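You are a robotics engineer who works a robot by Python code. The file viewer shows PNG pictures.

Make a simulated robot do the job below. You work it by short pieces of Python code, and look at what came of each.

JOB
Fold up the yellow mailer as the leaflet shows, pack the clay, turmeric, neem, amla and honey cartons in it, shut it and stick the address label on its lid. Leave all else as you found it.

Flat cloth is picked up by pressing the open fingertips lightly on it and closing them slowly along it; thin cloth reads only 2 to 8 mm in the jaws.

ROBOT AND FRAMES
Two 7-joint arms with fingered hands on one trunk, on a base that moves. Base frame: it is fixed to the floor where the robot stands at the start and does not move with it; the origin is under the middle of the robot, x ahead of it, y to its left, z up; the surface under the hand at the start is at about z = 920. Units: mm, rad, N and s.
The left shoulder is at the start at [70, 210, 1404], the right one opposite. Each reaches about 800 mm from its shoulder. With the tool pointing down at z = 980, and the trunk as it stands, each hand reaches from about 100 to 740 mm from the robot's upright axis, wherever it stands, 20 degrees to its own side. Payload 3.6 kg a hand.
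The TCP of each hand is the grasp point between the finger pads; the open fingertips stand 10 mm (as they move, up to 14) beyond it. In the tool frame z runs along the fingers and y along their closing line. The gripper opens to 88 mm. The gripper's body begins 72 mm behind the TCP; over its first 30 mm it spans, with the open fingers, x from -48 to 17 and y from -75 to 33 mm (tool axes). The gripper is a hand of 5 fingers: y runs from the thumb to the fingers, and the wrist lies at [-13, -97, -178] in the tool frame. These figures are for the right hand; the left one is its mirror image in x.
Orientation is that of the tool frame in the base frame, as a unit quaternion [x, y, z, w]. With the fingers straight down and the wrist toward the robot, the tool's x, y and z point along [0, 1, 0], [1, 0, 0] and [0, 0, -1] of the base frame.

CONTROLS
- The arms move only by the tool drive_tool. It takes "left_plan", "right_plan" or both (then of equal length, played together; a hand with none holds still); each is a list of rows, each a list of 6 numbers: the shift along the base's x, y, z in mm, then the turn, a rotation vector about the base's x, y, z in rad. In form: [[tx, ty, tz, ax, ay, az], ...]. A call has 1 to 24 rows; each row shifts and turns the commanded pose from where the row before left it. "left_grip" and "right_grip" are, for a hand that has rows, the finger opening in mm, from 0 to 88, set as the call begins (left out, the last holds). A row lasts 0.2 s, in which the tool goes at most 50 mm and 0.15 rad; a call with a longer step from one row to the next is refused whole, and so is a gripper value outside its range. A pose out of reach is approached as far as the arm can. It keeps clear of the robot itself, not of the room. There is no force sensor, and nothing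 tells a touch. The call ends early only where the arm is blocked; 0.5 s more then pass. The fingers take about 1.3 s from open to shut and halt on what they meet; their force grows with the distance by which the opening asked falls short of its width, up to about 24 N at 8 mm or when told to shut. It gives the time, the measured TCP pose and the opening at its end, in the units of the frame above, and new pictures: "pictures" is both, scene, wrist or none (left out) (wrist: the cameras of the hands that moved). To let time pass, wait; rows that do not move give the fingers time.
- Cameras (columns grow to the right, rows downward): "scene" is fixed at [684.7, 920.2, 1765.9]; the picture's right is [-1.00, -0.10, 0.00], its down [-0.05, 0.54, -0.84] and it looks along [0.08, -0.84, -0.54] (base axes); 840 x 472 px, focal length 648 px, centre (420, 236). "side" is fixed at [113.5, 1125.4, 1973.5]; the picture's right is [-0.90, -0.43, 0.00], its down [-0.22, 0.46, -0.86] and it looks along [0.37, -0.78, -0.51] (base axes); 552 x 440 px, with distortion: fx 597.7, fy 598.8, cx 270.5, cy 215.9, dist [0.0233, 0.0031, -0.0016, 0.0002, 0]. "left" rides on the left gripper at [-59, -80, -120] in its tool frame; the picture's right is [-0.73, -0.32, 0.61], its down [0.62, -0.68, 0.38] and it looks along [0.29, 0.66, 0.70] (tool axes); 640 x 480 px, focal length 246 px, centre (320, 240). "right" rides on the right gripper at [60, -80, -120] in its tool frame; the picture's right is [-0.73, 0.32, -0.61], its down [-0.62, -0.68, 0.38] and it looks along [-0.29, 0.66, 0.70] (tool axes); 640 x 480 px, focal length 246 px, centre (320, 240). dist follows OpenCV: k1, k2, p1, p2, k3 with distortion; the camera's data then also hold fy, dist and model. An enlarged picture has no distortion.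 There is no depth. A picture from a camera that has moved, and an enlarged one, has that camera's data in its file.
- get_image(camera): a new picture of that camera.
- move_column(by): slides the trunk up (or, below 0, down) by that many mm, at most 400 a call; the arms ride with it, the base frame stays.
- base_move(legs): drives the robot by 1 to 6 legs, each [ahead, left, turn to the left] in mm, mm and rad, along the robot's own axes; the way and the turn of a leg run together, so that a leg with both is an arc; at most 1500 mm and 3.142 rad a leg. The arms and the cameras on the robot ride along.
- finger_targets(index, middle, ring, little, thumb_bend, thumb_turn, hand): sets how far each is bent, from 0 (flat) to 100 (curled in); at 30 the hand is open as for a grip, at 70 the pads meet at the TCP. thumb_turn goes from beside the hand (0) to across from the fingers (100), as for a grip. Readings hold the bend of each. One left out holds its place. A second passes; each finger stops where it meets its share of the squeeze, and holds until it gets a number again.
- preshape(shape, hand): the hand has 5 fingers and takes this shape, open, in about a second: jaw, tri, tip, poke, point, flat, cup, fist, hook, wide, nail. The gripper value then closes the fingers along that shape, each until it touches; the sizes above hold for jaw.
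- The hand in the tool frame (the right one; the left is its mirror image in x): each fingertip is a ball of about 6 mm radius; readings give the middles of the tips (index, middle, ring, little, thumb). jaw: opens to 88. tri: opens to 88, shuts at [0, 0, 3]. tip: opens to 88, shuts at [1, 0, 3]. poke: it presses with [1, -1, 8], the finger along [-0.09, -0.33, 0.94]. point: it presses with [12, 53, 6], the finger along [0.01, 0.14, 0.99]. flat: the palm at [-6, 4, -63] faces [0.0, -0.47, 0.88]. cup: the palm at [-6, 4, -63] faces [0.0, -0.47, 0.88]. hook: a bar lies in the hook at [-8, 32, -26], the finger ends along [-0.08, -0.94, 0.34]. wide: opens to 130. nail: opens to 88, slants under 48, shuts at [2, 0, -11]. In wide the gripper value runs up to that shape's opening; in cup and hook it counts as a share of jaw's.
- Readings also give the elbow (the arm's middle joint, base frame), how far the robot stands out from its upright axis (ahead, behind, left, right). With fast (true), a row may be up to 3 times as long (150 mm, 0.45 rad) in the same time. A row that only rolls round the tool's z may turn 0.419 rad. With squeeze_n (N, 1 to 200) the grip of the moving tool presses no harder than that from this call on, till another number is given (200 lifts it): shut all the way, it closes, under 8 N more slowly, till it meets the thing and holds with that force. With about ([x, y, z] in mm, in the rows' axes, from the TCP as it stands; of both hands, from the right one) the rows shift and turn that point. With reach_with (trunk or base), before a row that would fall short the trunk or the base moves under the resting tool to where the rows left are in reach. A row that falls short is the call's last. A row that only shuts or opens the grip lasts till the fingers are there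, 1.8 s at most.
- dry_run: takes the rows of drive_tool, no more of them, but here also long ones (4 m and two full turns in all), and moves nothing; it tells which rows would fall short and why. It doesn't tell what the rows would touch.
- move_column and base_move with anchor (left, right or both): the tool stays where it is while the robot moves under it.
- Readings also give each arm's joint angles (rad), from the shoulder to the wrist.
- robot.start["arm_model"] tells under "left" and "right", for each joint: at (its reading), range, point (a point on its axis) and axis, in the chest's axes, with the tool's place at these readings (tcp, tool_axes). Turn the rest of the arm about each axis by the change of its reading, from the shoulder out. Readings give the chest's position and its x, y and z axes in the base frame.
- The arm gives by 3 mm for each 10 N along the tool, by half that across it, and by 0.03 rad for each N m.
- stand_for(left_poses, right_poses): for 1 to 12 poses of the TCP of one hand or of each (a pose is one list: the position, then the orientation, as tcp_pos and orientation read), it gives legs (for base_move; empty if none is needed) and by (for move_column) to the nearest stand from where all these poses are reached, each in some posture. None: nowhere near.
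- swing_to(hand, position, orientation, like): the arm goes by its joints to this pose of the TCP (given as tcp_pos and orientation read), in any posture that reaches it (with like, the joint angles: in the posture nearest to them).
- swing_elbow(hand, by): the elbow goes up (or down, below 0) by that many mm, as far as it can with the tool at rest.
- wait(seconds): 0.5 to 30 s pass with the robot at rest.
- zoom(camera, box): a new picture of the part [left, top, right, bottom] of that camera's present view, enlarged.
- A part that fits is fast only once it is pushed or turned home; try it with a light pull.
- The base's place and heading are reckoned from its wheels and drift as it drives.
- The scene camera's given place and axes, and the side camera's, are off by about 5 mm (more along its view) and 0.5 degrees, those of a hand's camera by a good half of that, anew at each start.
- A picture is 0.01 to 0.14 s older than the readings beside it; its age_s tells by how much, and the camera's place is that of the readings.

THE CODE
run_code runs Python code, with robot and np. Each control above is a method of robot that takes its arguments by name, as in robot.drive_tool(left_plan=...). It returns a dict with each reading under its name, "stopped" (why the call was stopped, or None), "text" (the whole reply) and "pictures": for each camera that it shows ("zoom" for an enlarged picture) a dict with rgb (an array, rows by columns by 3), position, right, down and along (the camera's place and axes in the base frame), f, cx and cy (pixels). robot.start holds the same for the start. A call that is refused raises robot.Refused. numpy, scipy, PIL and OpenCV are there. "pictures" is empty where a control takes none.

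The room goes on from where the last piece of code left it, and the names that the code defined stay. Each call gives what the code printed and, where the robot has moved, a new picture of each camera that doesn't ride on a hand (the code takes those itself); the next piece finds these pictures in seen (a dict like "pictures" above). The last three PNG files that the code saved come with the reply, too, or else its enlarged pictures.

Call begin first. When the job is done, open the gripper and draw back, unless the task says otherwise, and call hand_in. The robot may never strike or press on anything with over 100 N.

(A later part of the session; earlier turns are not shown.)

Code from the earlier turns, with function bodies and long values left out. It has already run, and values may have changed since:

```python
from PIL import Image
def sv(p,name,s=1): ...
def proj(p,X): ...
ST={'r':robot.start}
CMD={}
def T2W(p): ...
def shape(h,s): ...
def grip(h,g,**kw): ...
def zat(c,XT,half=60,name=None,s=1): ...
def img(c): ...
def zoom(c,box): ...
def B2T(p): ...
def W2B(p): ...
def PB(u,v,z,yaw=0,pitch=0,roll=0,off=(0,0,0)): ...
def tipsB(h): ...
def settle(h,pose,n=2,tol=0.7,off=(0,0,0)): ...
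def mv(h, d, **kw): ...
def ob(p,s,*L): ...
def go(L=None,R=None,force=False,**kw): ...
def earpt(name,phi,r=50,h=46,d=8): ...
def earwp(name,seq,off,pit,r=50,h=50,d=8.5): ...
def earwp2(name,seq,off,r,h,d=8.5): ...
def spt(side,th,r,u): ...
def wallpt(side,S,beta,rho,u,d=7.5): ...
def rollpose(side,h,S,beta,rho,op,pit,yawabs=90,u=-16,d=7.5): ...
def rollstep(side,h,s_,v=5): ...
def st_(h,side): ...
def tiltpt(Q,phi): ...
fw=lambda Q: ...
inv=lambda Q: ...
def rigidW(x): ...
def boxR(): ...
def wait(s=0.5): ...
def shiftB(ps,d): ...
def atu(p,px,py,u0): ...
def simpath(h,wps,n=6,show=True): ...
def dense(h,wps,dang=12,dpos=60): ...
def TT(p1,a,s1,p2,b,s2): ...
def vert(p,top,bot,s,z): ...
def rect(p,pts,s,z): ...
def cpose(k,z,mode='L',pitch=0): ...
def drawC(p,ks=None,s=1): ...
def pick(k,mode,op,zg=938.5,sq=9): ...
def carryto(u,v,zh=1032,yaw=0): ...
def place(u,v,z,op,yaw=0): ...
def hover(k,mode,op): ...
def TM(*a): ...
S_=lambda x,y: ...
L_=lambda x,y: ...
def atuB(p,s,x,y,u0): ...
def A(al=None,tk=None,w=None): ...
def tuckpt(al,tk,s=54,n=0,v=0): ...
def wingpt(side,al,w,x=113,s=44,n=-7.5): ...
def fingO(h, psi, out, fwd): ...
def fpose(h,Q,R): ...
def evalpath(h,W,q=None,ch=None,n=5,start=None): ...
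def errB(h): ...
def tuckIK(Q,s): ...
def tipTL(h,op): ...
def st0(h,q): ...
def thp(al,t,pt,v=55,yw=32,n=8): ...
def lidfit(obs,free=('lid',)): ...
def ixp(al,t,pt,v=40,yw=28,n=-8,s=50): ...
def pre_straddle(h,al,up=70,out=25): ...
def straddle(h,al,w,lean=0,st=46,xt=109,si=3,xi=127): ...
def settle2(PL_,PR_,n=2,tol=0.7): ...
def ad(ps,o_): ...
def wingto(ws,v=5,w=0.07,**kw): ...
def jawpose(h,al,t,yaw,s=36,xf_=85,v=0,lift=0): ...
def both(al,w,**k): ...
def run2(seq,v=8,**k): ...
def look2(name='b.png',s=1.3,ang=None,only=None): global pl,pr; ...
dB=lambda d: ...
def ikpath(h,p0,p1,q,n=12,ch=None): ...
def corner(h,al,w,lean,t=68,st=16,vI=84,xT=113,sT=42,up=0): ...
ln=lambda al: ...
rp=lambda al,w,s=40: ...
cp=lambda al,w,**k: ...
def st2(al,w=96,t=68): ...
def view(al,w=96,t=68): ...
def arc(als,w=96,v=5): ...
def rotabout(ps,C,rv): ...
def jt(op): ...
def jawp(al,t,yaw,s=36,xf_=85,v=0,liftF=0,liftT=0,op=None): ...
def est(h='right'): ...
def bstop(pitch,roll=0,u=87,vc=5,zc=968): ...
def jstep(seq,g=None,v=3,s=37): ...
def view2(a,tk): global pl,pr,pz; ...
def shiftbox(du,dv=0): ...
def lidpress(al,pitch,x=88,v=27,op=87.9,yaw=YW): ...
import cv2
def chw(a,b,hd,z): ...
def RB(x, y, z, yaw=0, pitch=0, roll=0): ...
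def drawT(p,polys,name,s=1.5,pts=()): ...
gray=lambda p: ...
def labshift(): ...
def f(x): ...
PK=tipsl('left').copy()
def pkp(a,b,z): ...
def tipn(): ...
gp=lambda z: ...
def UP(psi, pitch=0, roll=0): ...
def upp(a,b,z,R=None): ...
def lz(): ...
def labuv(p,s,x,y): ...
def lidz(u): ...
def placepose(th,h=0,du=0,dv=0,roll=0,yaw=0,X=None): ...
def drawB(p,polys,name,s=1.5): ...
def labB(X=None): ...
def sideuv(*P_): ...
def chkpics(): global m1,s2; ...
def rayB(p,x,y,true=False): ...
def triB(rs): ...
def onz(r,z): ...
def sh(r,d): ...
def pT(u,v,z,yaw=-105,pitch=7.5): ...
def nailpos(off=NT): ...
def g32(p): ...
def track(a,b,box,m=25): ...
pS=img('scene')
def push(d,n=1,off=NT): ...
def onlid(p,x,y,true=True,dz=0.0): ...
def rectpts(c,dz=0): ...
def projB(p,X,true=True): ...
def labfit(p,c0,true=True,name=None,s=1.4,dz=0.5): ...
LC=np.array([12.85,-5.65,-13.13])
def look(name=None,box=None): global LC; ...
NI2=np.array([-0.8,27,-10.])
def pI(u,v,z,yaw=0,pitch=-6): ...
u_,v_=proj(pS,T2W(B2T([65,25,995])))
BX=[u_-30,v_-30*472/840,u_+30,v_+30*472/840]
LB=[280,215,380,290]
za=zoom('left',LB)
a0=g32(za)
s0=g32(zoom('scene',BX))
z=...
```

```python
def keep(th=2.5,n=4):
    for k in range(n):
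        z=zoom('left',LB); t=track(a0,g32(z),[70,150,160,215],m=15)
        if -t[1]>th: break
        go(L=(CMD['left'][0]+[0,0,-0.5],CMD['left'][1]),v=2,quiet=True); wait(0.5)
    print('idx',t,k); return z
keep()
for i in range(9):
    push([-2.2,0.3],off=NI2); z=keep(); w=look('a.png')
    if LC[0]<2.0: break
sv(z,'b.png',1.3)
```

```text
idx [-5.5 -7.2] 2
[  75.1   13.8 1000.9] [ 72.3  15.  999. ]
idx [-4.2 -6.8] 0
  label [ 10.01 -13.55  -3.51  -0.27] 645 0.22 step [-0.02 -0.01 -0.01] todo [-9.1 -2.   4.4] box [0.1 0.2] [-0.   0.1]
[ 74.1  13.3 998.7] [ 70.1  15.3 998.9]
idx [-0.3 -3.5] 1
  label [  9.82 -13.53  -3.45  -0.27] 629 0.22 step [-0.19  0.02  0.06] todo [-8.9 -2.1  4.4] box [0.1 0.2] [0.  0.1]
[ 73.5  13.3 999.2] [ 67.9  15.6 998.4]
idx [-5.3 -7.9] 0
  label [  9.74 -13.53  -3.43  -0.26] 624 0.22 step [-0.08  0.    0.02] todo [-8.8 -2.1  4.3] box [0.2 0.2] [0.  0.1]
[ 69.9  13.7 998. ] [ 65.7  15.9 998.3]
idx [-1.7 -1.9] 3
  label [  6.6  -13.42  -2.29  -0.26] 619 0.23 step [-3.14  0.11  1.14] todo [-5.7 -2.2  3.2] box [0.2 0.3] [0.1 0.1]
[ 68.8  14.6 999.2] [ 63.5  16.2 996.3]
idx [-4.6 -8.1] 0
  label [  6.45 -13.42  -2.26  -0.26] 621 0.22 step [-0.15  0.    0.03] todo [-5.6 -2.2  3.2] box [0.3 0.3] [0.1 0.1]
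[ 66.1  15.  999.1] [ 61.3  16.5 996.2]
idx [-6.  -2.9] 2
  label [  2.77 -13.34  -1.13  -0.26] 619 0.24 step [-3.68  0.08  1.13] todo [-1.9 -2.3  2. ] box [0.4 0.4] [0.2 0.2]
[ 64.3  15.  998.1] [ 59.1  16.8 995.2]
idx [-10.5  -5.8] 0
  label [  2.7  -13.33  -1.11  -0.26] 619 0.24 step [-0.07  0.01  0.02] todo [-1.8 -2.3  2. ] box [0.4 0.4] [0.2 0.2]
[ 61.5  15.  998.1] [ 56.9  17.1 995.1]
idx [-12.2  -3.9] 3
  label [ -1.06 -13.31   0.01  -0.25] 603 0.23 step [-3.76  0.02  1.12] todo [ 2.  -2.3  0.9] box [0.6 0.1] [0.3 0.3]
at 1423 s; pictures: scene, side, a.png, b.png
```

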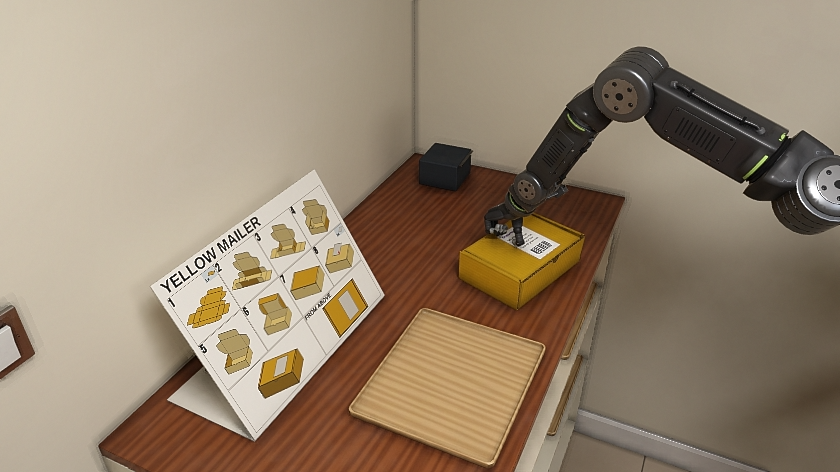

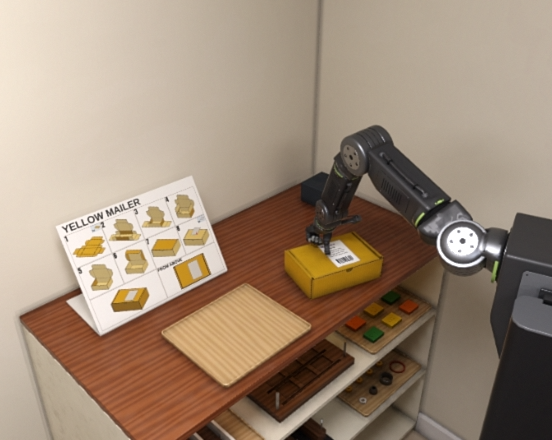

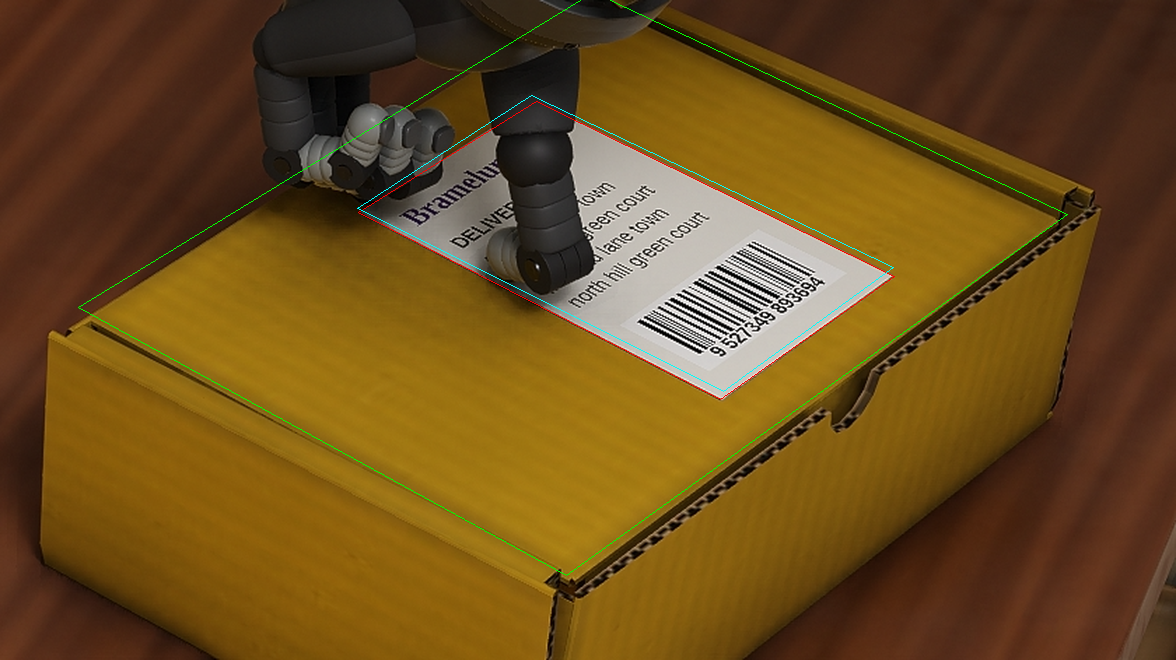

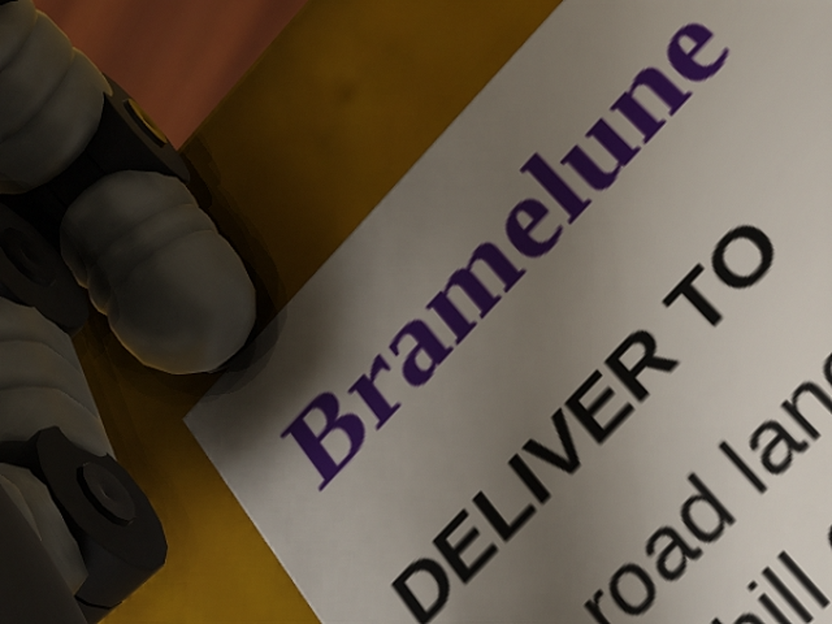

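```python
mv('left',[4,0,1.5],v=2,quiet=True); mv('left',[4,0,4],v=2,quiet=True); mv('left',[2,0,6],v=3,quiet=True); w=look()
go(L=[pI(70,20,1040,-15),pI(20,60,1110,-35,8)],v=20,w=0.08); wait(0.5)
w=look('a.png')
s2=zat('scene',B2T([0,0,990]),70); sv(s2,'b.png',1.8)
z1=zoom('scene',[315,272,375,342]); sv(z1,'c.png',2.0); print(z1['rgb'].shape)
```

```text
label [ -1.03 -13.32  -0.01  -0.25] 713 0.19 step [ 0.03 -0.01 -0.02] todo [ 1.9 -2.3  0.9] box [0.  0.6] [0.3 0.2]
L t1428 T [ 645.    32.1 1095.6] err [ 3.7 -0.9 -0.7] rot [-0.2  0.3  0.2] g 41.1 elbT [ 403.  279. 1442.] q [ 0.45  2.1  -1.23  1.76 -0.23  0.11  2.2 ]
  label [ -0.98 -13.31  -0.02  -0.32] 733 0.22 step [ 0.05  0.01 -0.01] todo [ 1.9 -2.3  0.9] box [0.6 0. ] [0.3 0.2]
(472, 840, 3)
at 1429 s; pictures: scene, side, a.png, b.png, c.png
```

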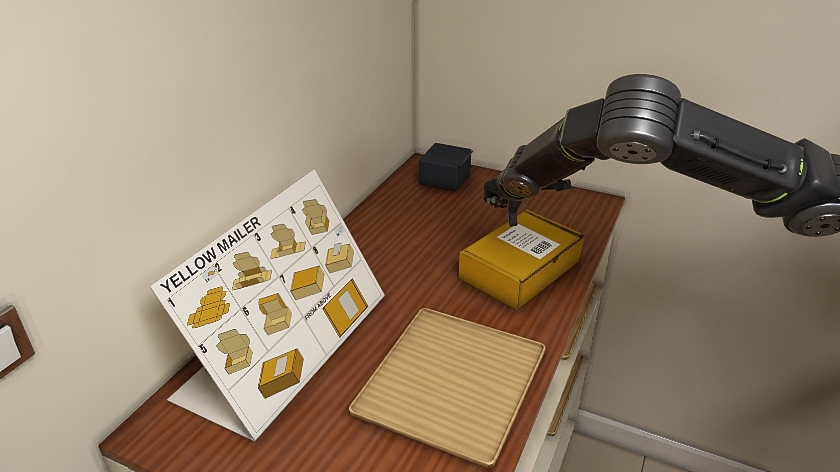

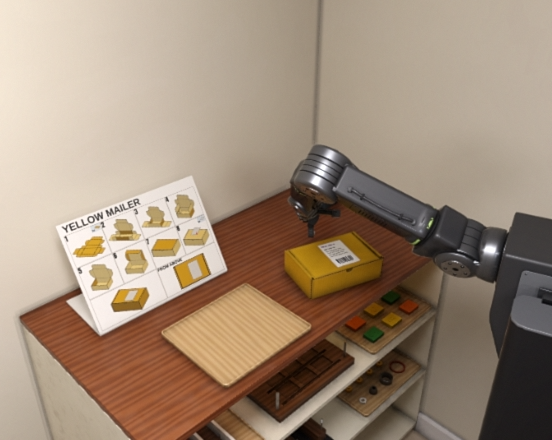

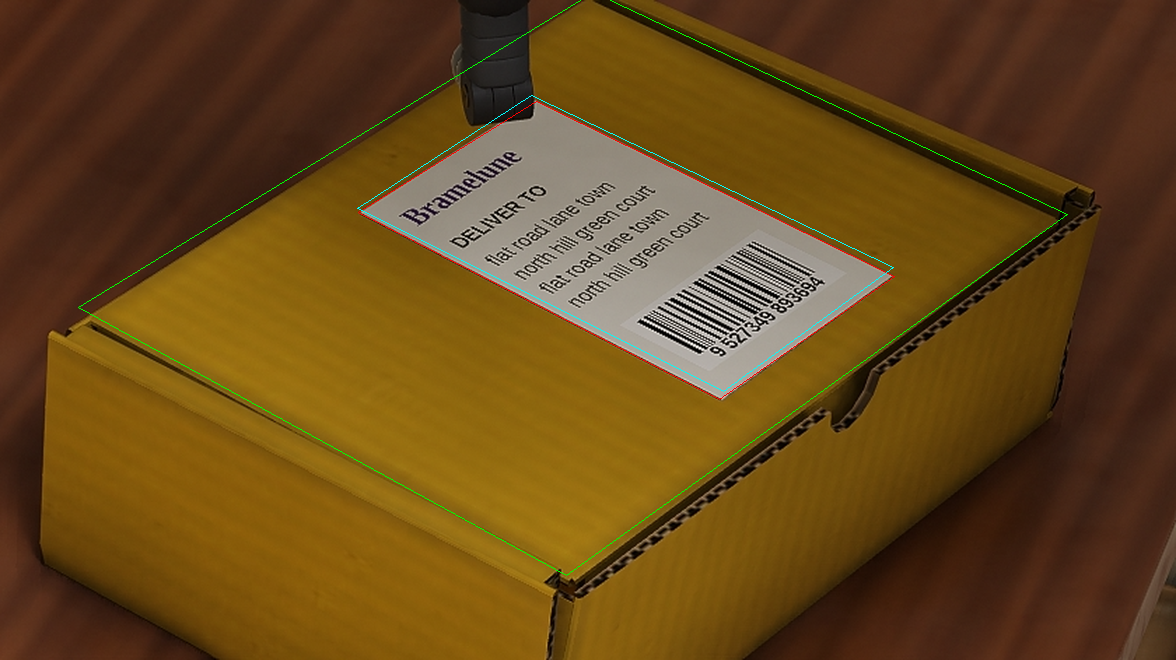

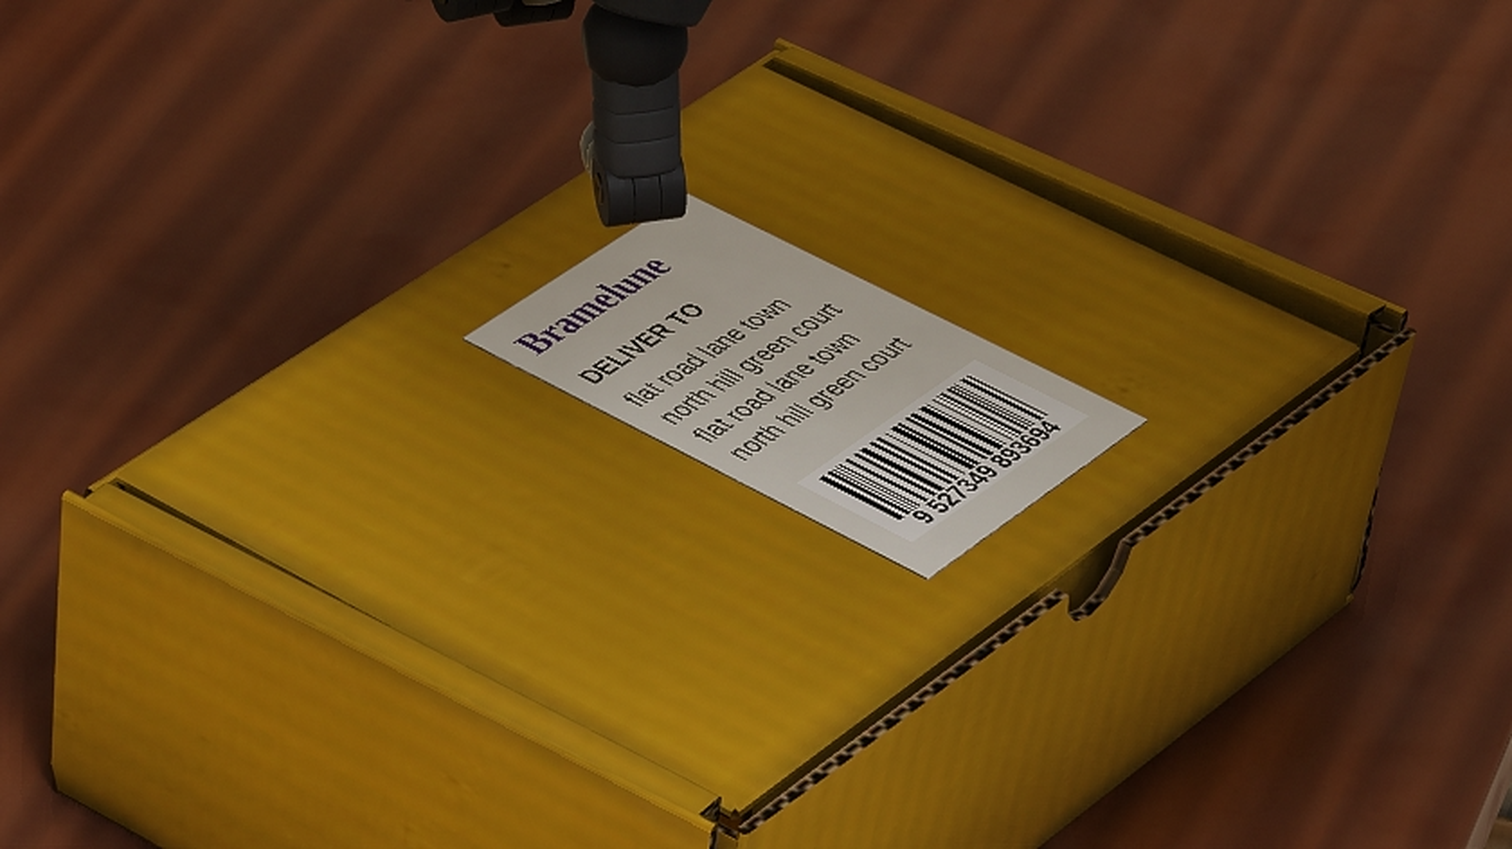

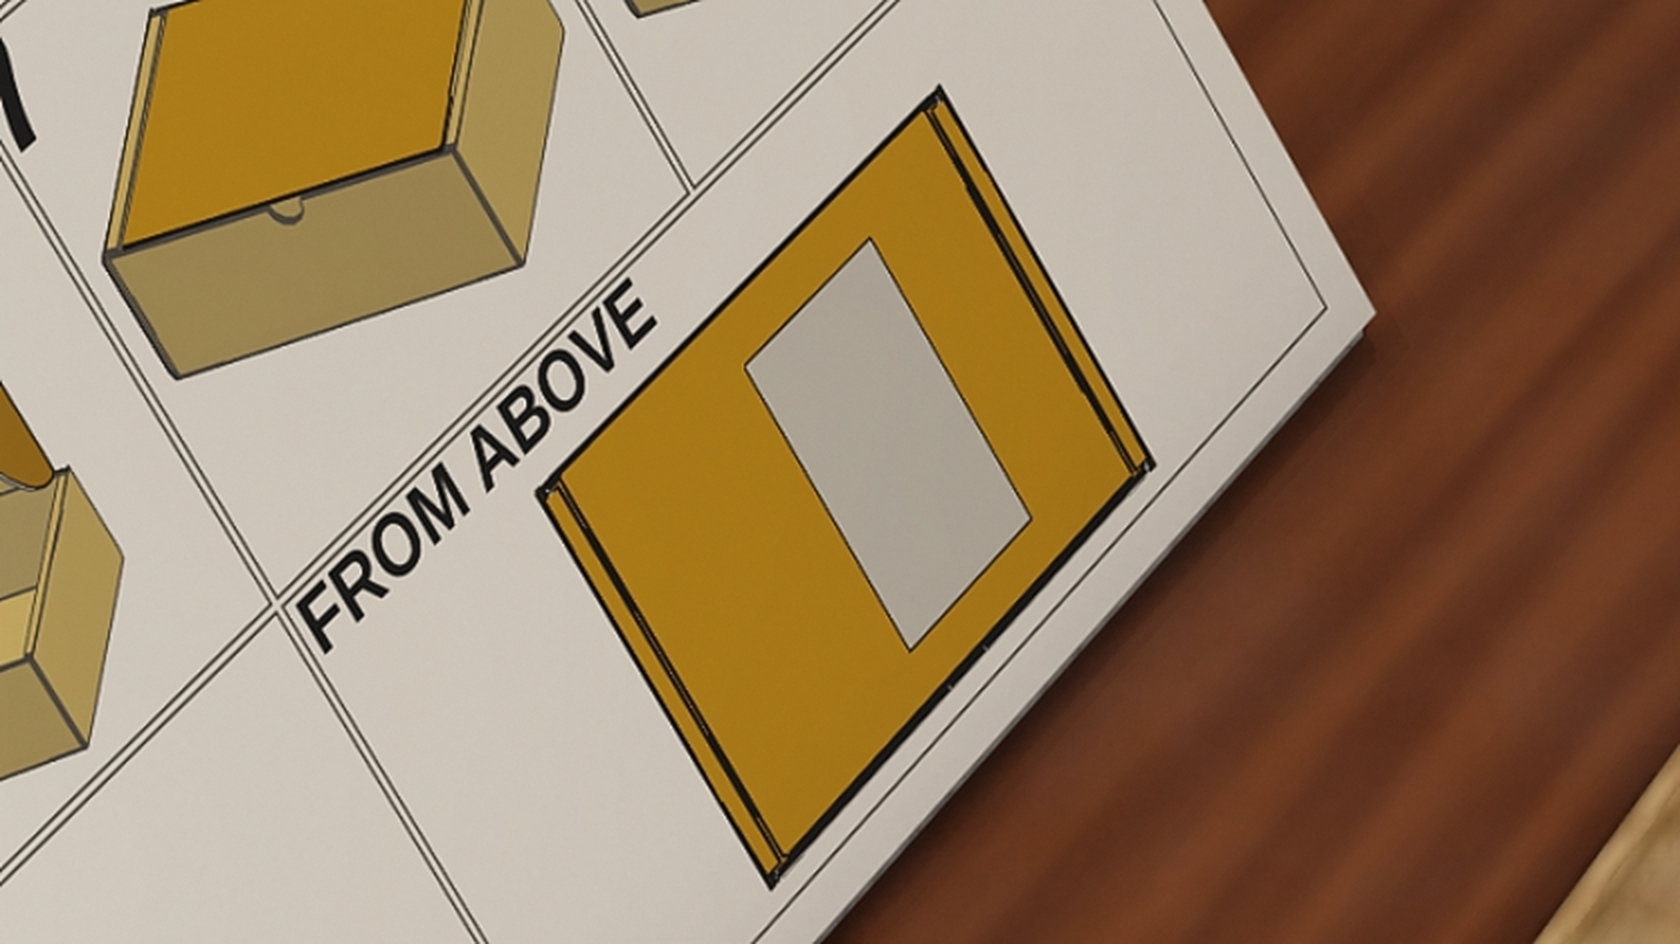

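```python
def rectify(p,s,cs):
    S=3.6; dst=np.float32([[-38.1,-57.15],[38.1,-57.15],[38.1,57.15],[-38.1,57.15]])*S+np.float32([560,340])
    H=cv2.getPerspectiveTransform(np.float32(cs)/s-0.5,dst); im=cv2.warpPerspective(np.asarray(p['rgb']).astype(np.uint8),H,(1040,680),flags=cv2.INTER_CUBIC)
    return im,H
A1,H1=rectify(z1,2.0,[(744,367),(870,237),(1032,519),(910,653)]); A2,H2=rectify(s2,1.8,[(464,338),(688,194),(1147,420),(928,578)])
def toL(H,s,*q): return ((cv2.perspectiveTransform(np.float32([q])/s-0.5,H)[0]-[560,340])/3.6).round(1)
print(toL(H1,2.0,(564,478),(924,110),(1130,478),(789,855)))
print(toL(H2,1.8,(116,479),(762,63),(1358,352),(731,810)))
Image.fromarray(np.vstack([A1,np.clip(A2*1.4,0,255).astype(np.uint8)])).save('a.png')
```

```text
[[-126.8  -75.2]
 [  87.7  -75.3]
 [  86.1   74.1]
 [-125.6   73.8]]
[[-126.6  -75. ]
 [  91.3  -76.8]
 [  89.8   74. ]
 [-124.9   73.5]]
at 1429 s; pictures: a.png
```

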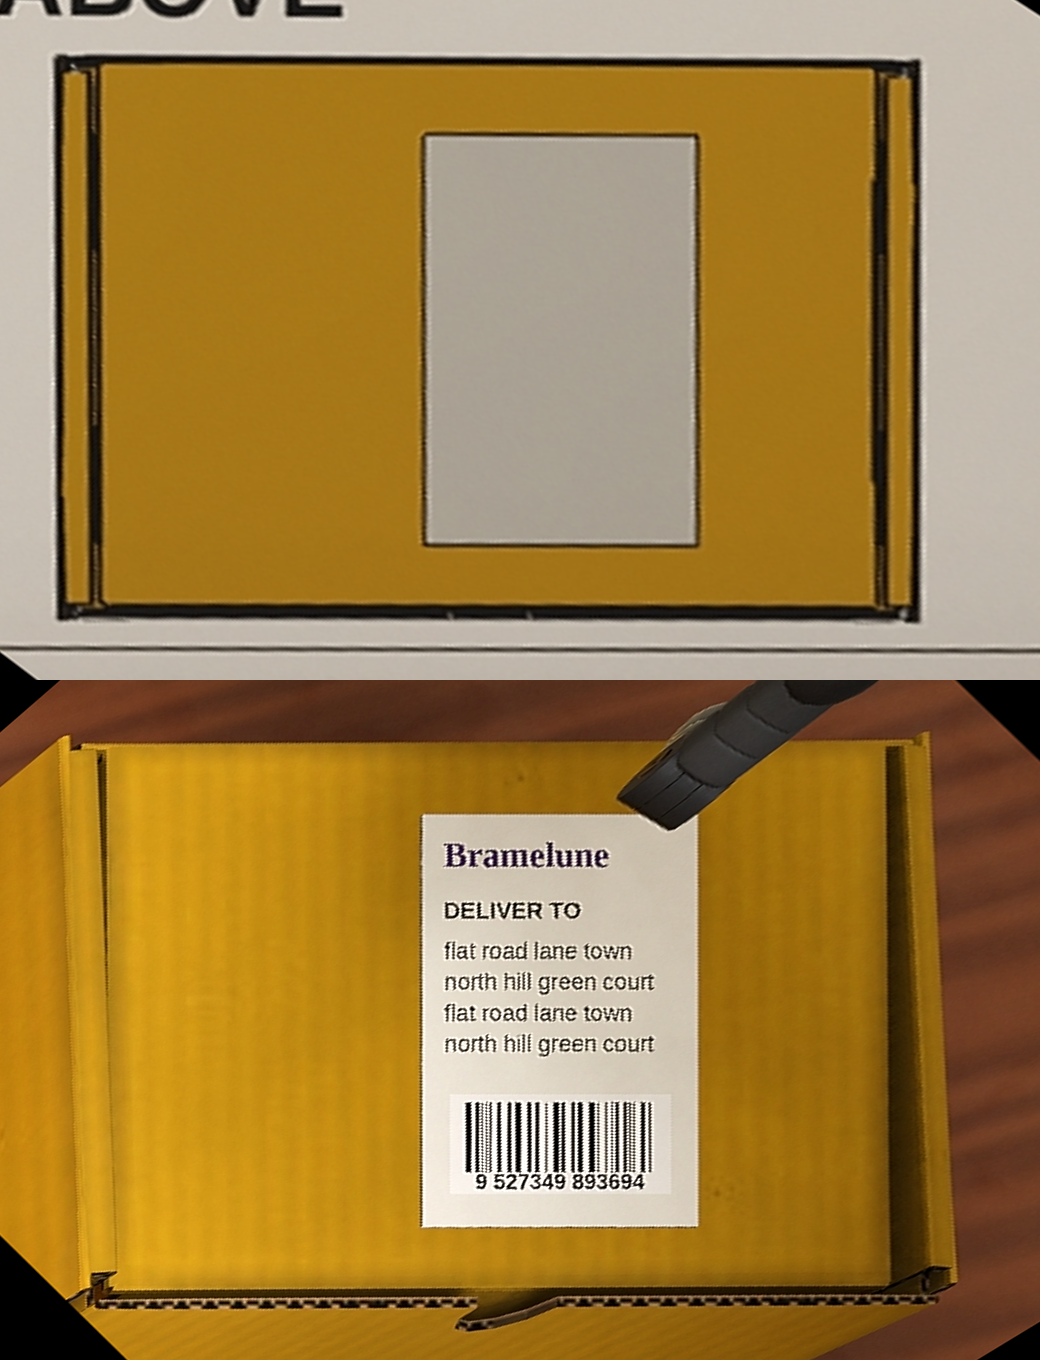

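```python
z=zoom('scene',[318,218,372,278]); sv(z,'c.png',1.2)
shape('left','poke'); r=grip('left',40,squeeze_n=200) if False else None
wait(0.5); print(np.round(ST['r']['left_fingertips'],1), PK)
PT=np.array(ST['r']['left_fingertips'][0],float)
def pP(u,v,z,yaw=-35,pitch=12): return PB(u,v,z,yaw,pitch,off=PT)
W=[pP(0,-14,1050),pP(0,-14,1010)]
simpath('left',W); go(L=W,v=20); wait(0.5); settle('left',W[-1],off=PT); wait(0.5)
print(tipsB('left').round(1))
pl=img('left'); print(labfit(pl,LC,true=False,name='b.png',s=2)); w=look('a.png')
```

```text
[[ -1.5   0.5   2.2]
 [  7.3  -2.5 -39.4]
 [ 20.6  -5.8 -46.7]
 [ 30.3  -7.3 -51. ]
 [ -5.2  -1.6 -34.7]] [[ -2.4   1.7   3.3]
 [  7.   -3.3 -40. ]
 [ 21.6  -5.9 -46.1]
 [ 31.5  -7.5 -51.3]
 [ -5.3  -2.8 -34.9]]
e0.0 [ 0.12  1.96 -0.92  1.84 -0.18 -0.2   2.2 ] [ 436.  236. 1414.] [ 545.   61. 1206.]
e0.1 [ 0.13  1.84 -0.95  1.78 -0.24 -0.24  2.18] [ 446.  236. 1378.] [ 545.   61. 1166.]
L t1433 T [ 620.6  -52.8 1009.2] err [ 4.7 -2.2 -2.8] rot [-0.1  0.3  0.1] g 0.1 elbT [ 445.  234. 1377.] q [ 0.12  1.83 -0.94  1.75 -0.31 -0.22  2.26]
[[  -0.5  -14.  1007.5]
 [  -4.     0.4 1048.5]
 [  -0.3   14.  1054.9]
 [   3.9   24.2 1059.9]
 [ -10.7   -9.7 1043.5]]
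(array([ -1.82, -12.82,  -0.64,  -0.89]), 374, 0.19)
  label [ -0.95 -13.26  -0.01  -0.32] 603 0.22 step [0.03 0.05 0.01] todo [ 1.8 -2.3  0.9] box [0.6 0. ] [0.3 0.2]
at 1435 s; pictures: scene, side, c.png, b.png, a.png
```

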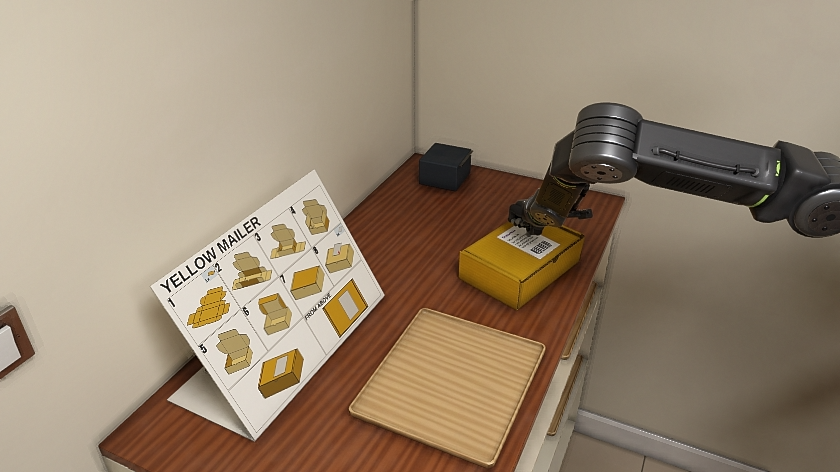

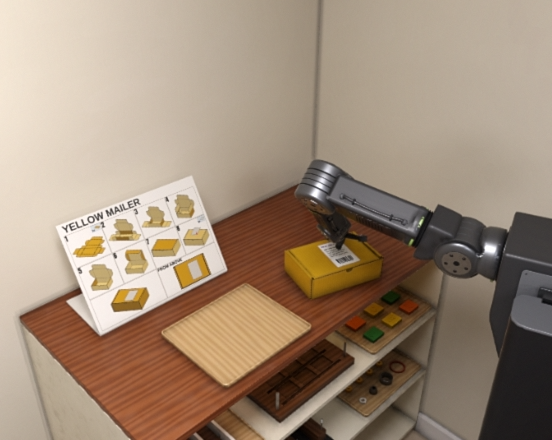

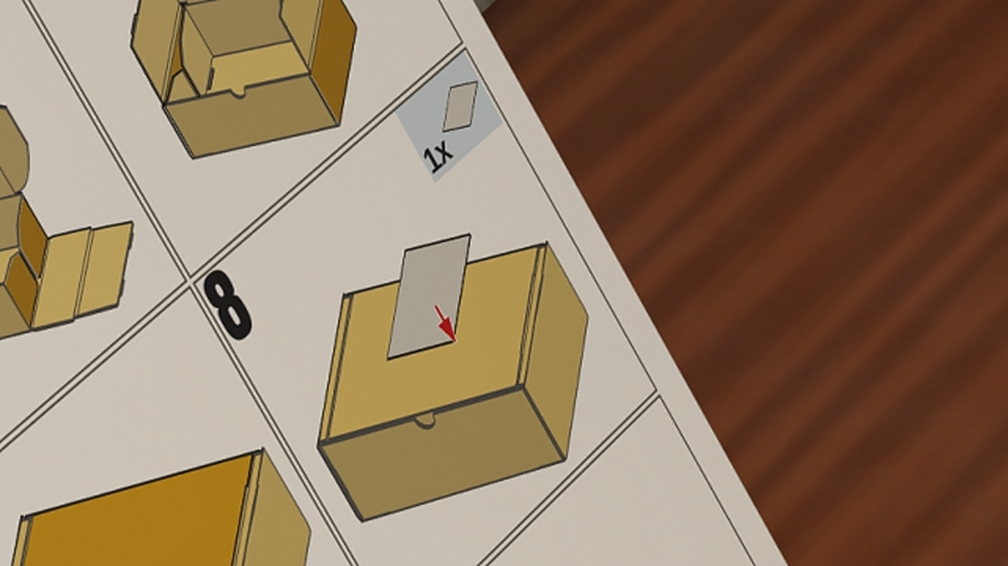

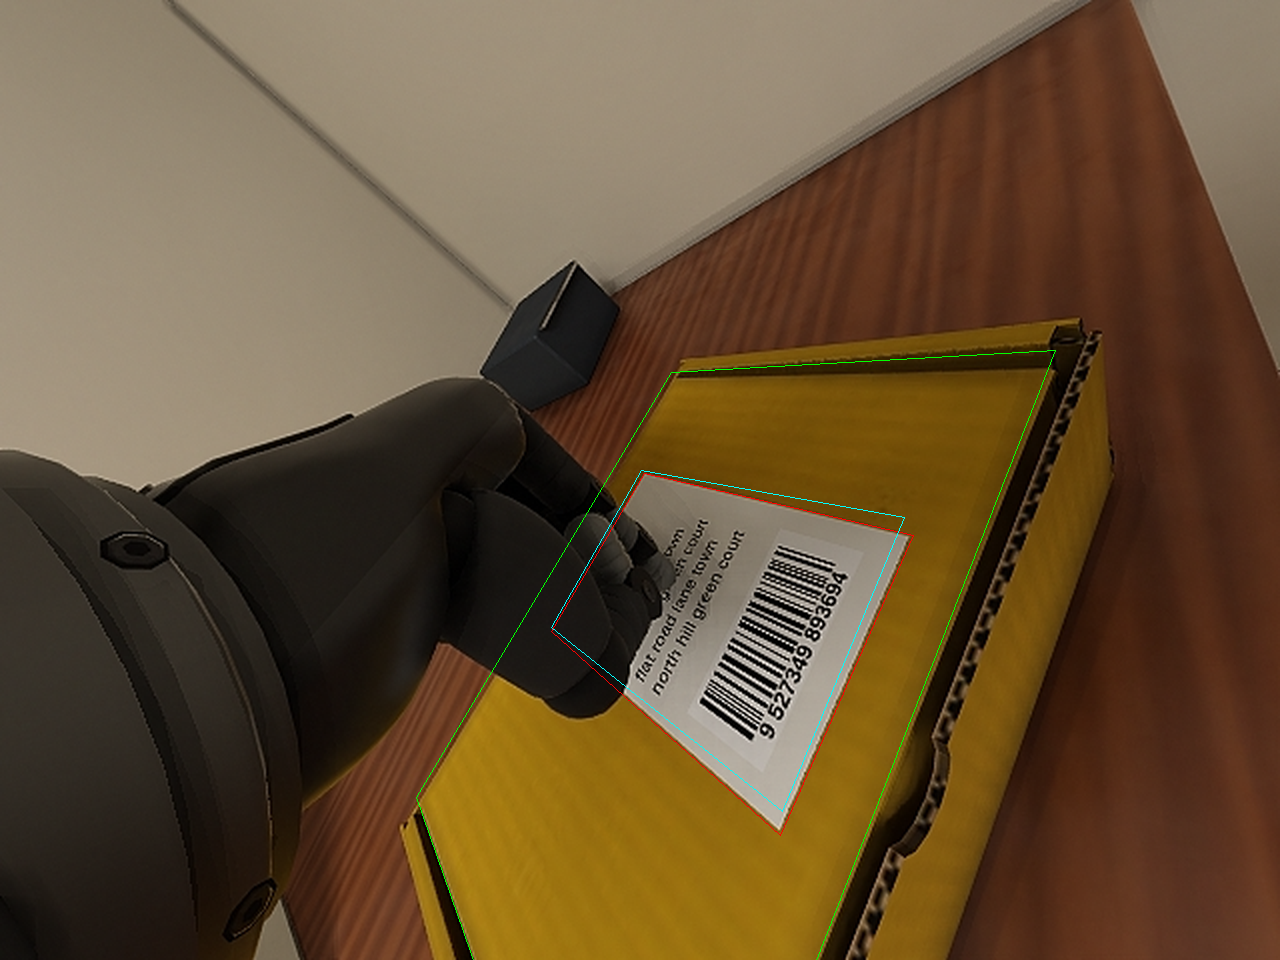

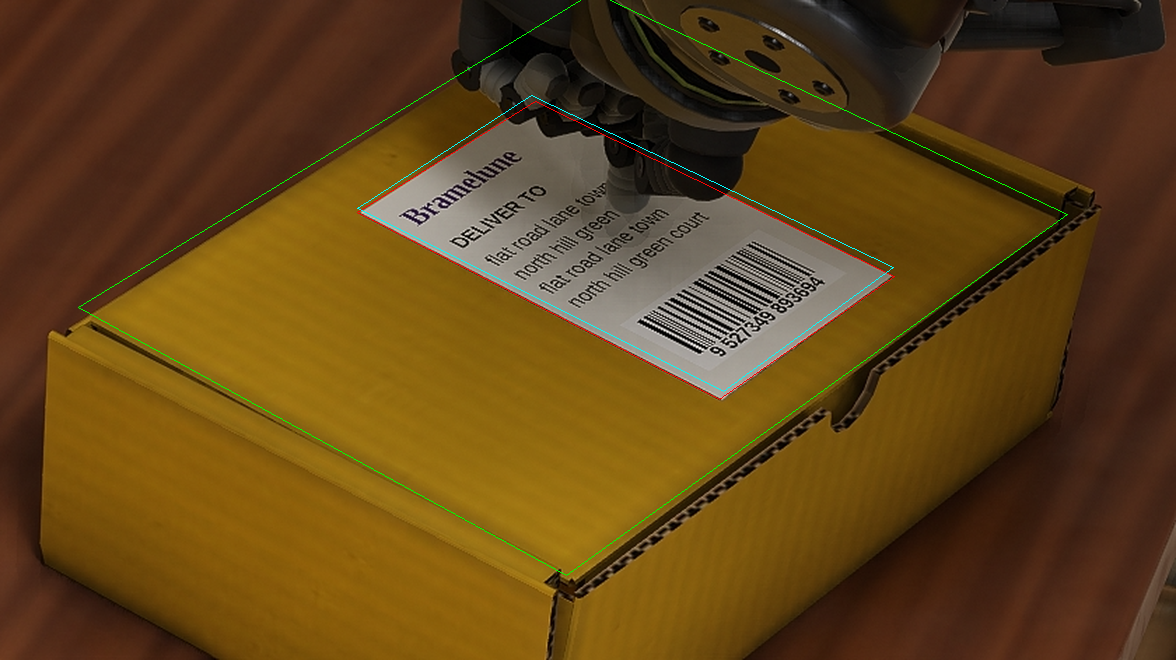

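```python
def cz(): return W2B(CMD['left'][0]+CMD['left'][1].apply(PT))
print(nailpos(PT).round(1),cz().round(1))
go(L=(CMD['left'][0]+[0,0,-7],CMD['left'][1]),v=2.5,quiet=True); wait(0.5); print(nailpos(PT).round(1),cz().round(1))
for i in range(6):
    go(L=(CMD['left'][0]+[0,0,-1.7],CMD['left'][1]),v=1,quiet=True); wait(0.5)
    print(i,nailpos(PT).round(1),cz().round(1),np.round(ST['r']['left_fingertips'][0],1)); w=look('a.png')
    if nailpos(PT)[2]-cz()[2]>2.0: break
wait(1.5)
```

```text
[   0.3  -13.6 1008.5] [  -3.6  -13.1 1010.6]
[  -0.3  -14.1 1003.1] [  -3.6  -13.1 1003.6]
0 [  0.8 -14.7 999.5] [  -3.6  -13.1 1001.9] [-2.2 -0.1  3.1]
  label [ -0.98 -13.25   0.    -0.33] 581 0.22 step [-0.03  0.01  0.01] todo [ 1.9 -2.3  0.9] box [0.5 0. ] [0.3 0.2]
1 [ -0.1 -12.9 999.7] [  -3.6  -13.1 1000.2] [-2.2 -0.1  3.1]
  label [ -0.98 -13.25   0.    -0.33] 579 0.22 step [0. 0. 0.] todo [ 1.9 -2.3  0.9] box [0.5 0. ] [0.3 0.2]
2 [  1.3 -14.3 998.1] [ -3.6 -13.1 998.5] [-1.9  0.4  3. ]
  label [ -1.05 -13.21  -0.04  -0.35] 576 0.22 step [-0.07  0.04 -0.04] todo [ 2.  -2.4  0.9] box [0.6 0.1] [0.3 0.2]
3 [ -0.2 -13.9 999.1] [ -3.6 -13.1 996.8] [-1.9  0.4  3. ]
  label [ -1.08 -13.18  -0.03  -0.36] 574 0.22 step [-0.03  0.03  0.01] todo [ 2.  -2.4  0.9] box [0.6 0.1] [0.3 0.2]
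at 1442 s; pictures: scene, side, a.png
```

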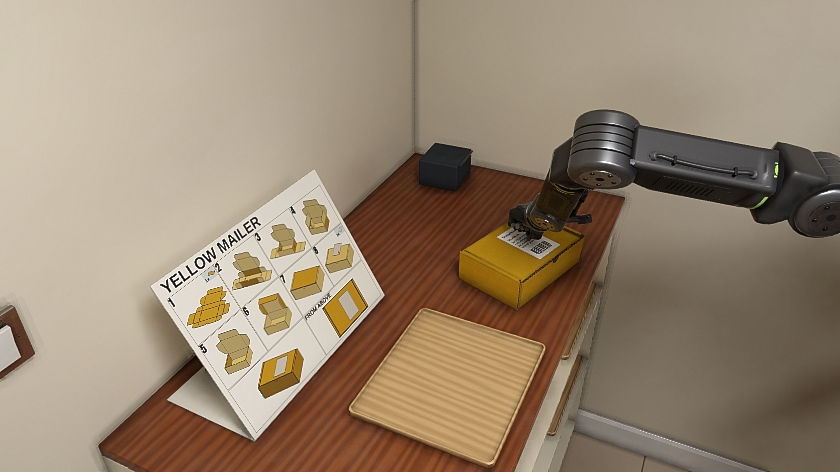

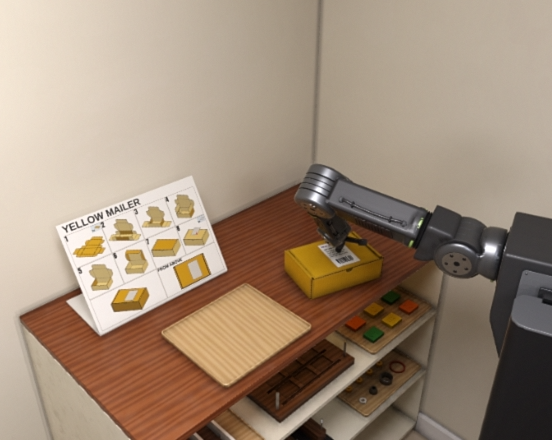

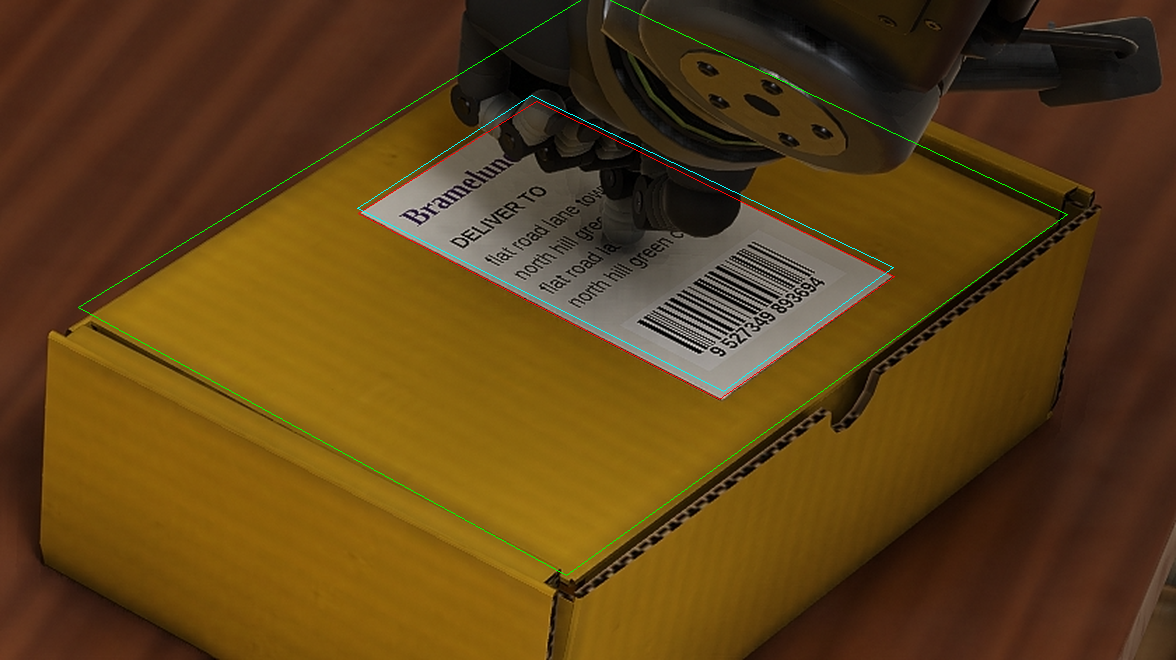

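```python
go(L=(CMD['left'][0]+[0,0,-1.5],CMD['left'][1]),v=1,quiet=True); wait(2); print(nailpos(PT).round(1),cz().round(1),np.round(ST['r']['left_fingertips'][0],1))
go(L=(CMD['left'][0]+[0,0,14],CMD['left'][1]),v=4,quiet=True)
def pressat(x,y,zc=995.3):
    u,v=-1.5+x-3.6,-13+y+0.8; s=x*np.tan(np.radians(1.3))
    go(L=pP(u,v,1010+s),v=12,quiet=True); wait(0.5)
    go(L=pP(u,v,1002+s),v=3,quiet=True); go(L=pP(u,v,zc+s),v=1.5,quiet=True); wait(1.5)
    print((x,y),nailpos(PT).round(1),'give',round(nailpos(PT)[2]-cz()[2],1),np.round(ST['r']['left_fingertips'][0],1))
    go(L=pP(u,v,1010+s),v=4,quiet=True)
for x,y in ((45,27),(45,-27),(-45,-27),(-45,27)):
    pressat(x,y); w=look('a.png')
```

```text
[  0.1 -14.2 998.9] [ -3.6 -13.1 995.3] [-1.9  0.4  3. ]
(45, 27) [ 43.3  14.8 998.9] give 2.5 [-2.2 -0.1  3.5]
  label [ -1.14 -13.3   -0.05  -0.38] 662 0.19 step [-0.06 -0.12 -0.02] todo [ 2.  -2.3  1. ] box [0.6 0.1] [0.3 0.2]
(45, -27) [ 45.1 -41.  997.8] give 1.4 [-1.4 -1.   2.1]
  label [ -0.95 -13.26   0.05  -0.29] 746 0.22 step [0.19 0.04 0.1 ] todo [ 1.8 -2.3  0.8] box [0.6 0.1] [0.4 0.2]
(-45, -27) [-46.1 -42.  996.7] give 2.4 [-2.5 -1.8  0.8]
  label [ -0.93 -13.25  -0.04  -0.32] 752 0.25 step [ 0.02  0.01 -0.09] todo [ 1.8 -2.3  0.9] box [0.7 0.1] [0.5 0.3]
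(-45, 27) [-47.7  14.3 995.1] give 0.8 [-1.9 -1.5  2.2]
  label [ -0.93 -13.49   0.12  -0.19] 541 0.23 step [ 0.   -0.24  0.16] todo [ 1.8 -2.1  0.8] box [0.7 0.1] [0.5 0. ]
at 1476 s; pictures: scene, side, a.png
```

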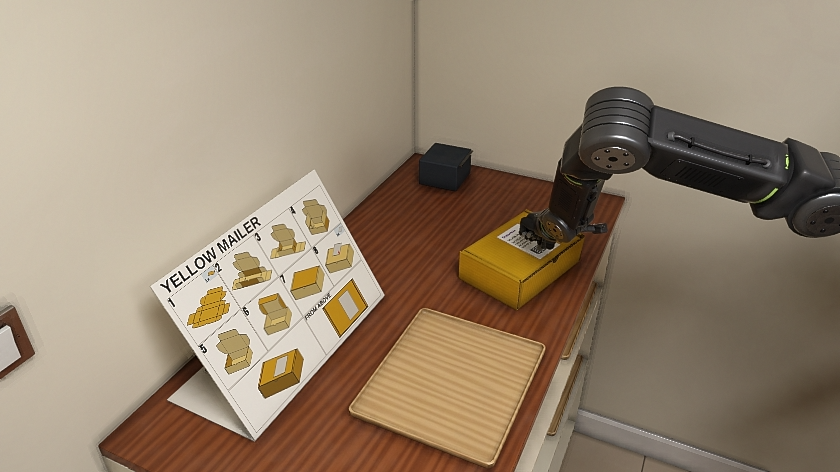

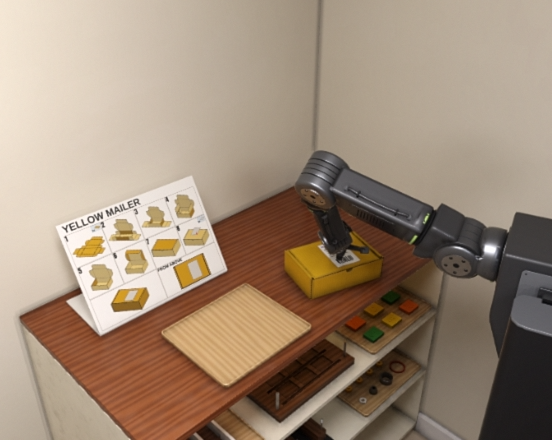

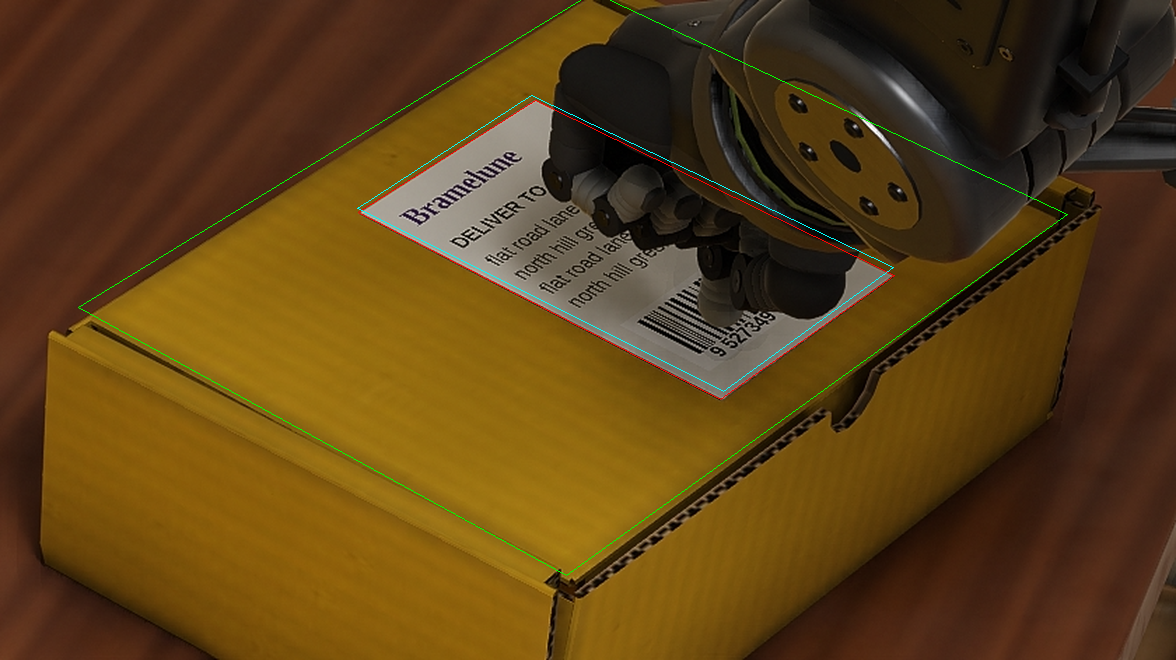

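```python
for x,y in ((-45,0),(-22,0),(-15,27),(15,27),(45,0),(22,0),(15,-27),(-15,-27)):
    pressat(x,y,994.3)
go(L=pP(0,20,1060),v=15,quiet=True); w=look('a.png')
```

```text
(-45, 0) [-46.5 -13.5 996.5] give 3.2 [-1.8 -1.1  2.1]
(-22, 0) [-24.1 -13.7 996.8] give 3.0 [-1.9 -0.1  3. ]
(-15, 27) [-16.1  14.3 998. ] give 4.0 [-1.6 -0.5  2.2]
(15, 27) [ 12.9  13.9 998.6] give 3.9 [-2.3  0.3  2.1]
(45, 0) [ 43.7 -12.8 998.4] give 3.0 [-2.2 -1.1  2.4]
(22, 0) [ 19.6 -14.1 998.2] give 3.4 [-2.2 -0.1  2.4]
(15, -27) [ 15.2 -42.1 998. ] give 3.3 [-2.3 -1.9  1.6]
(-15, -27) [-15.1 -42.1 996.4] give 2.4 [-4.9 -6.5 -1.1]
  label [ -1.04 -13.32   0.01  -0.31] 755 0.22 step [-0.11  0.17 -0.11] todo [ 1.9 -2.3  0.9] box [0.9 0.2] [0.8 0.1]
at 1532 s; pictures: scene, side, a.png
```

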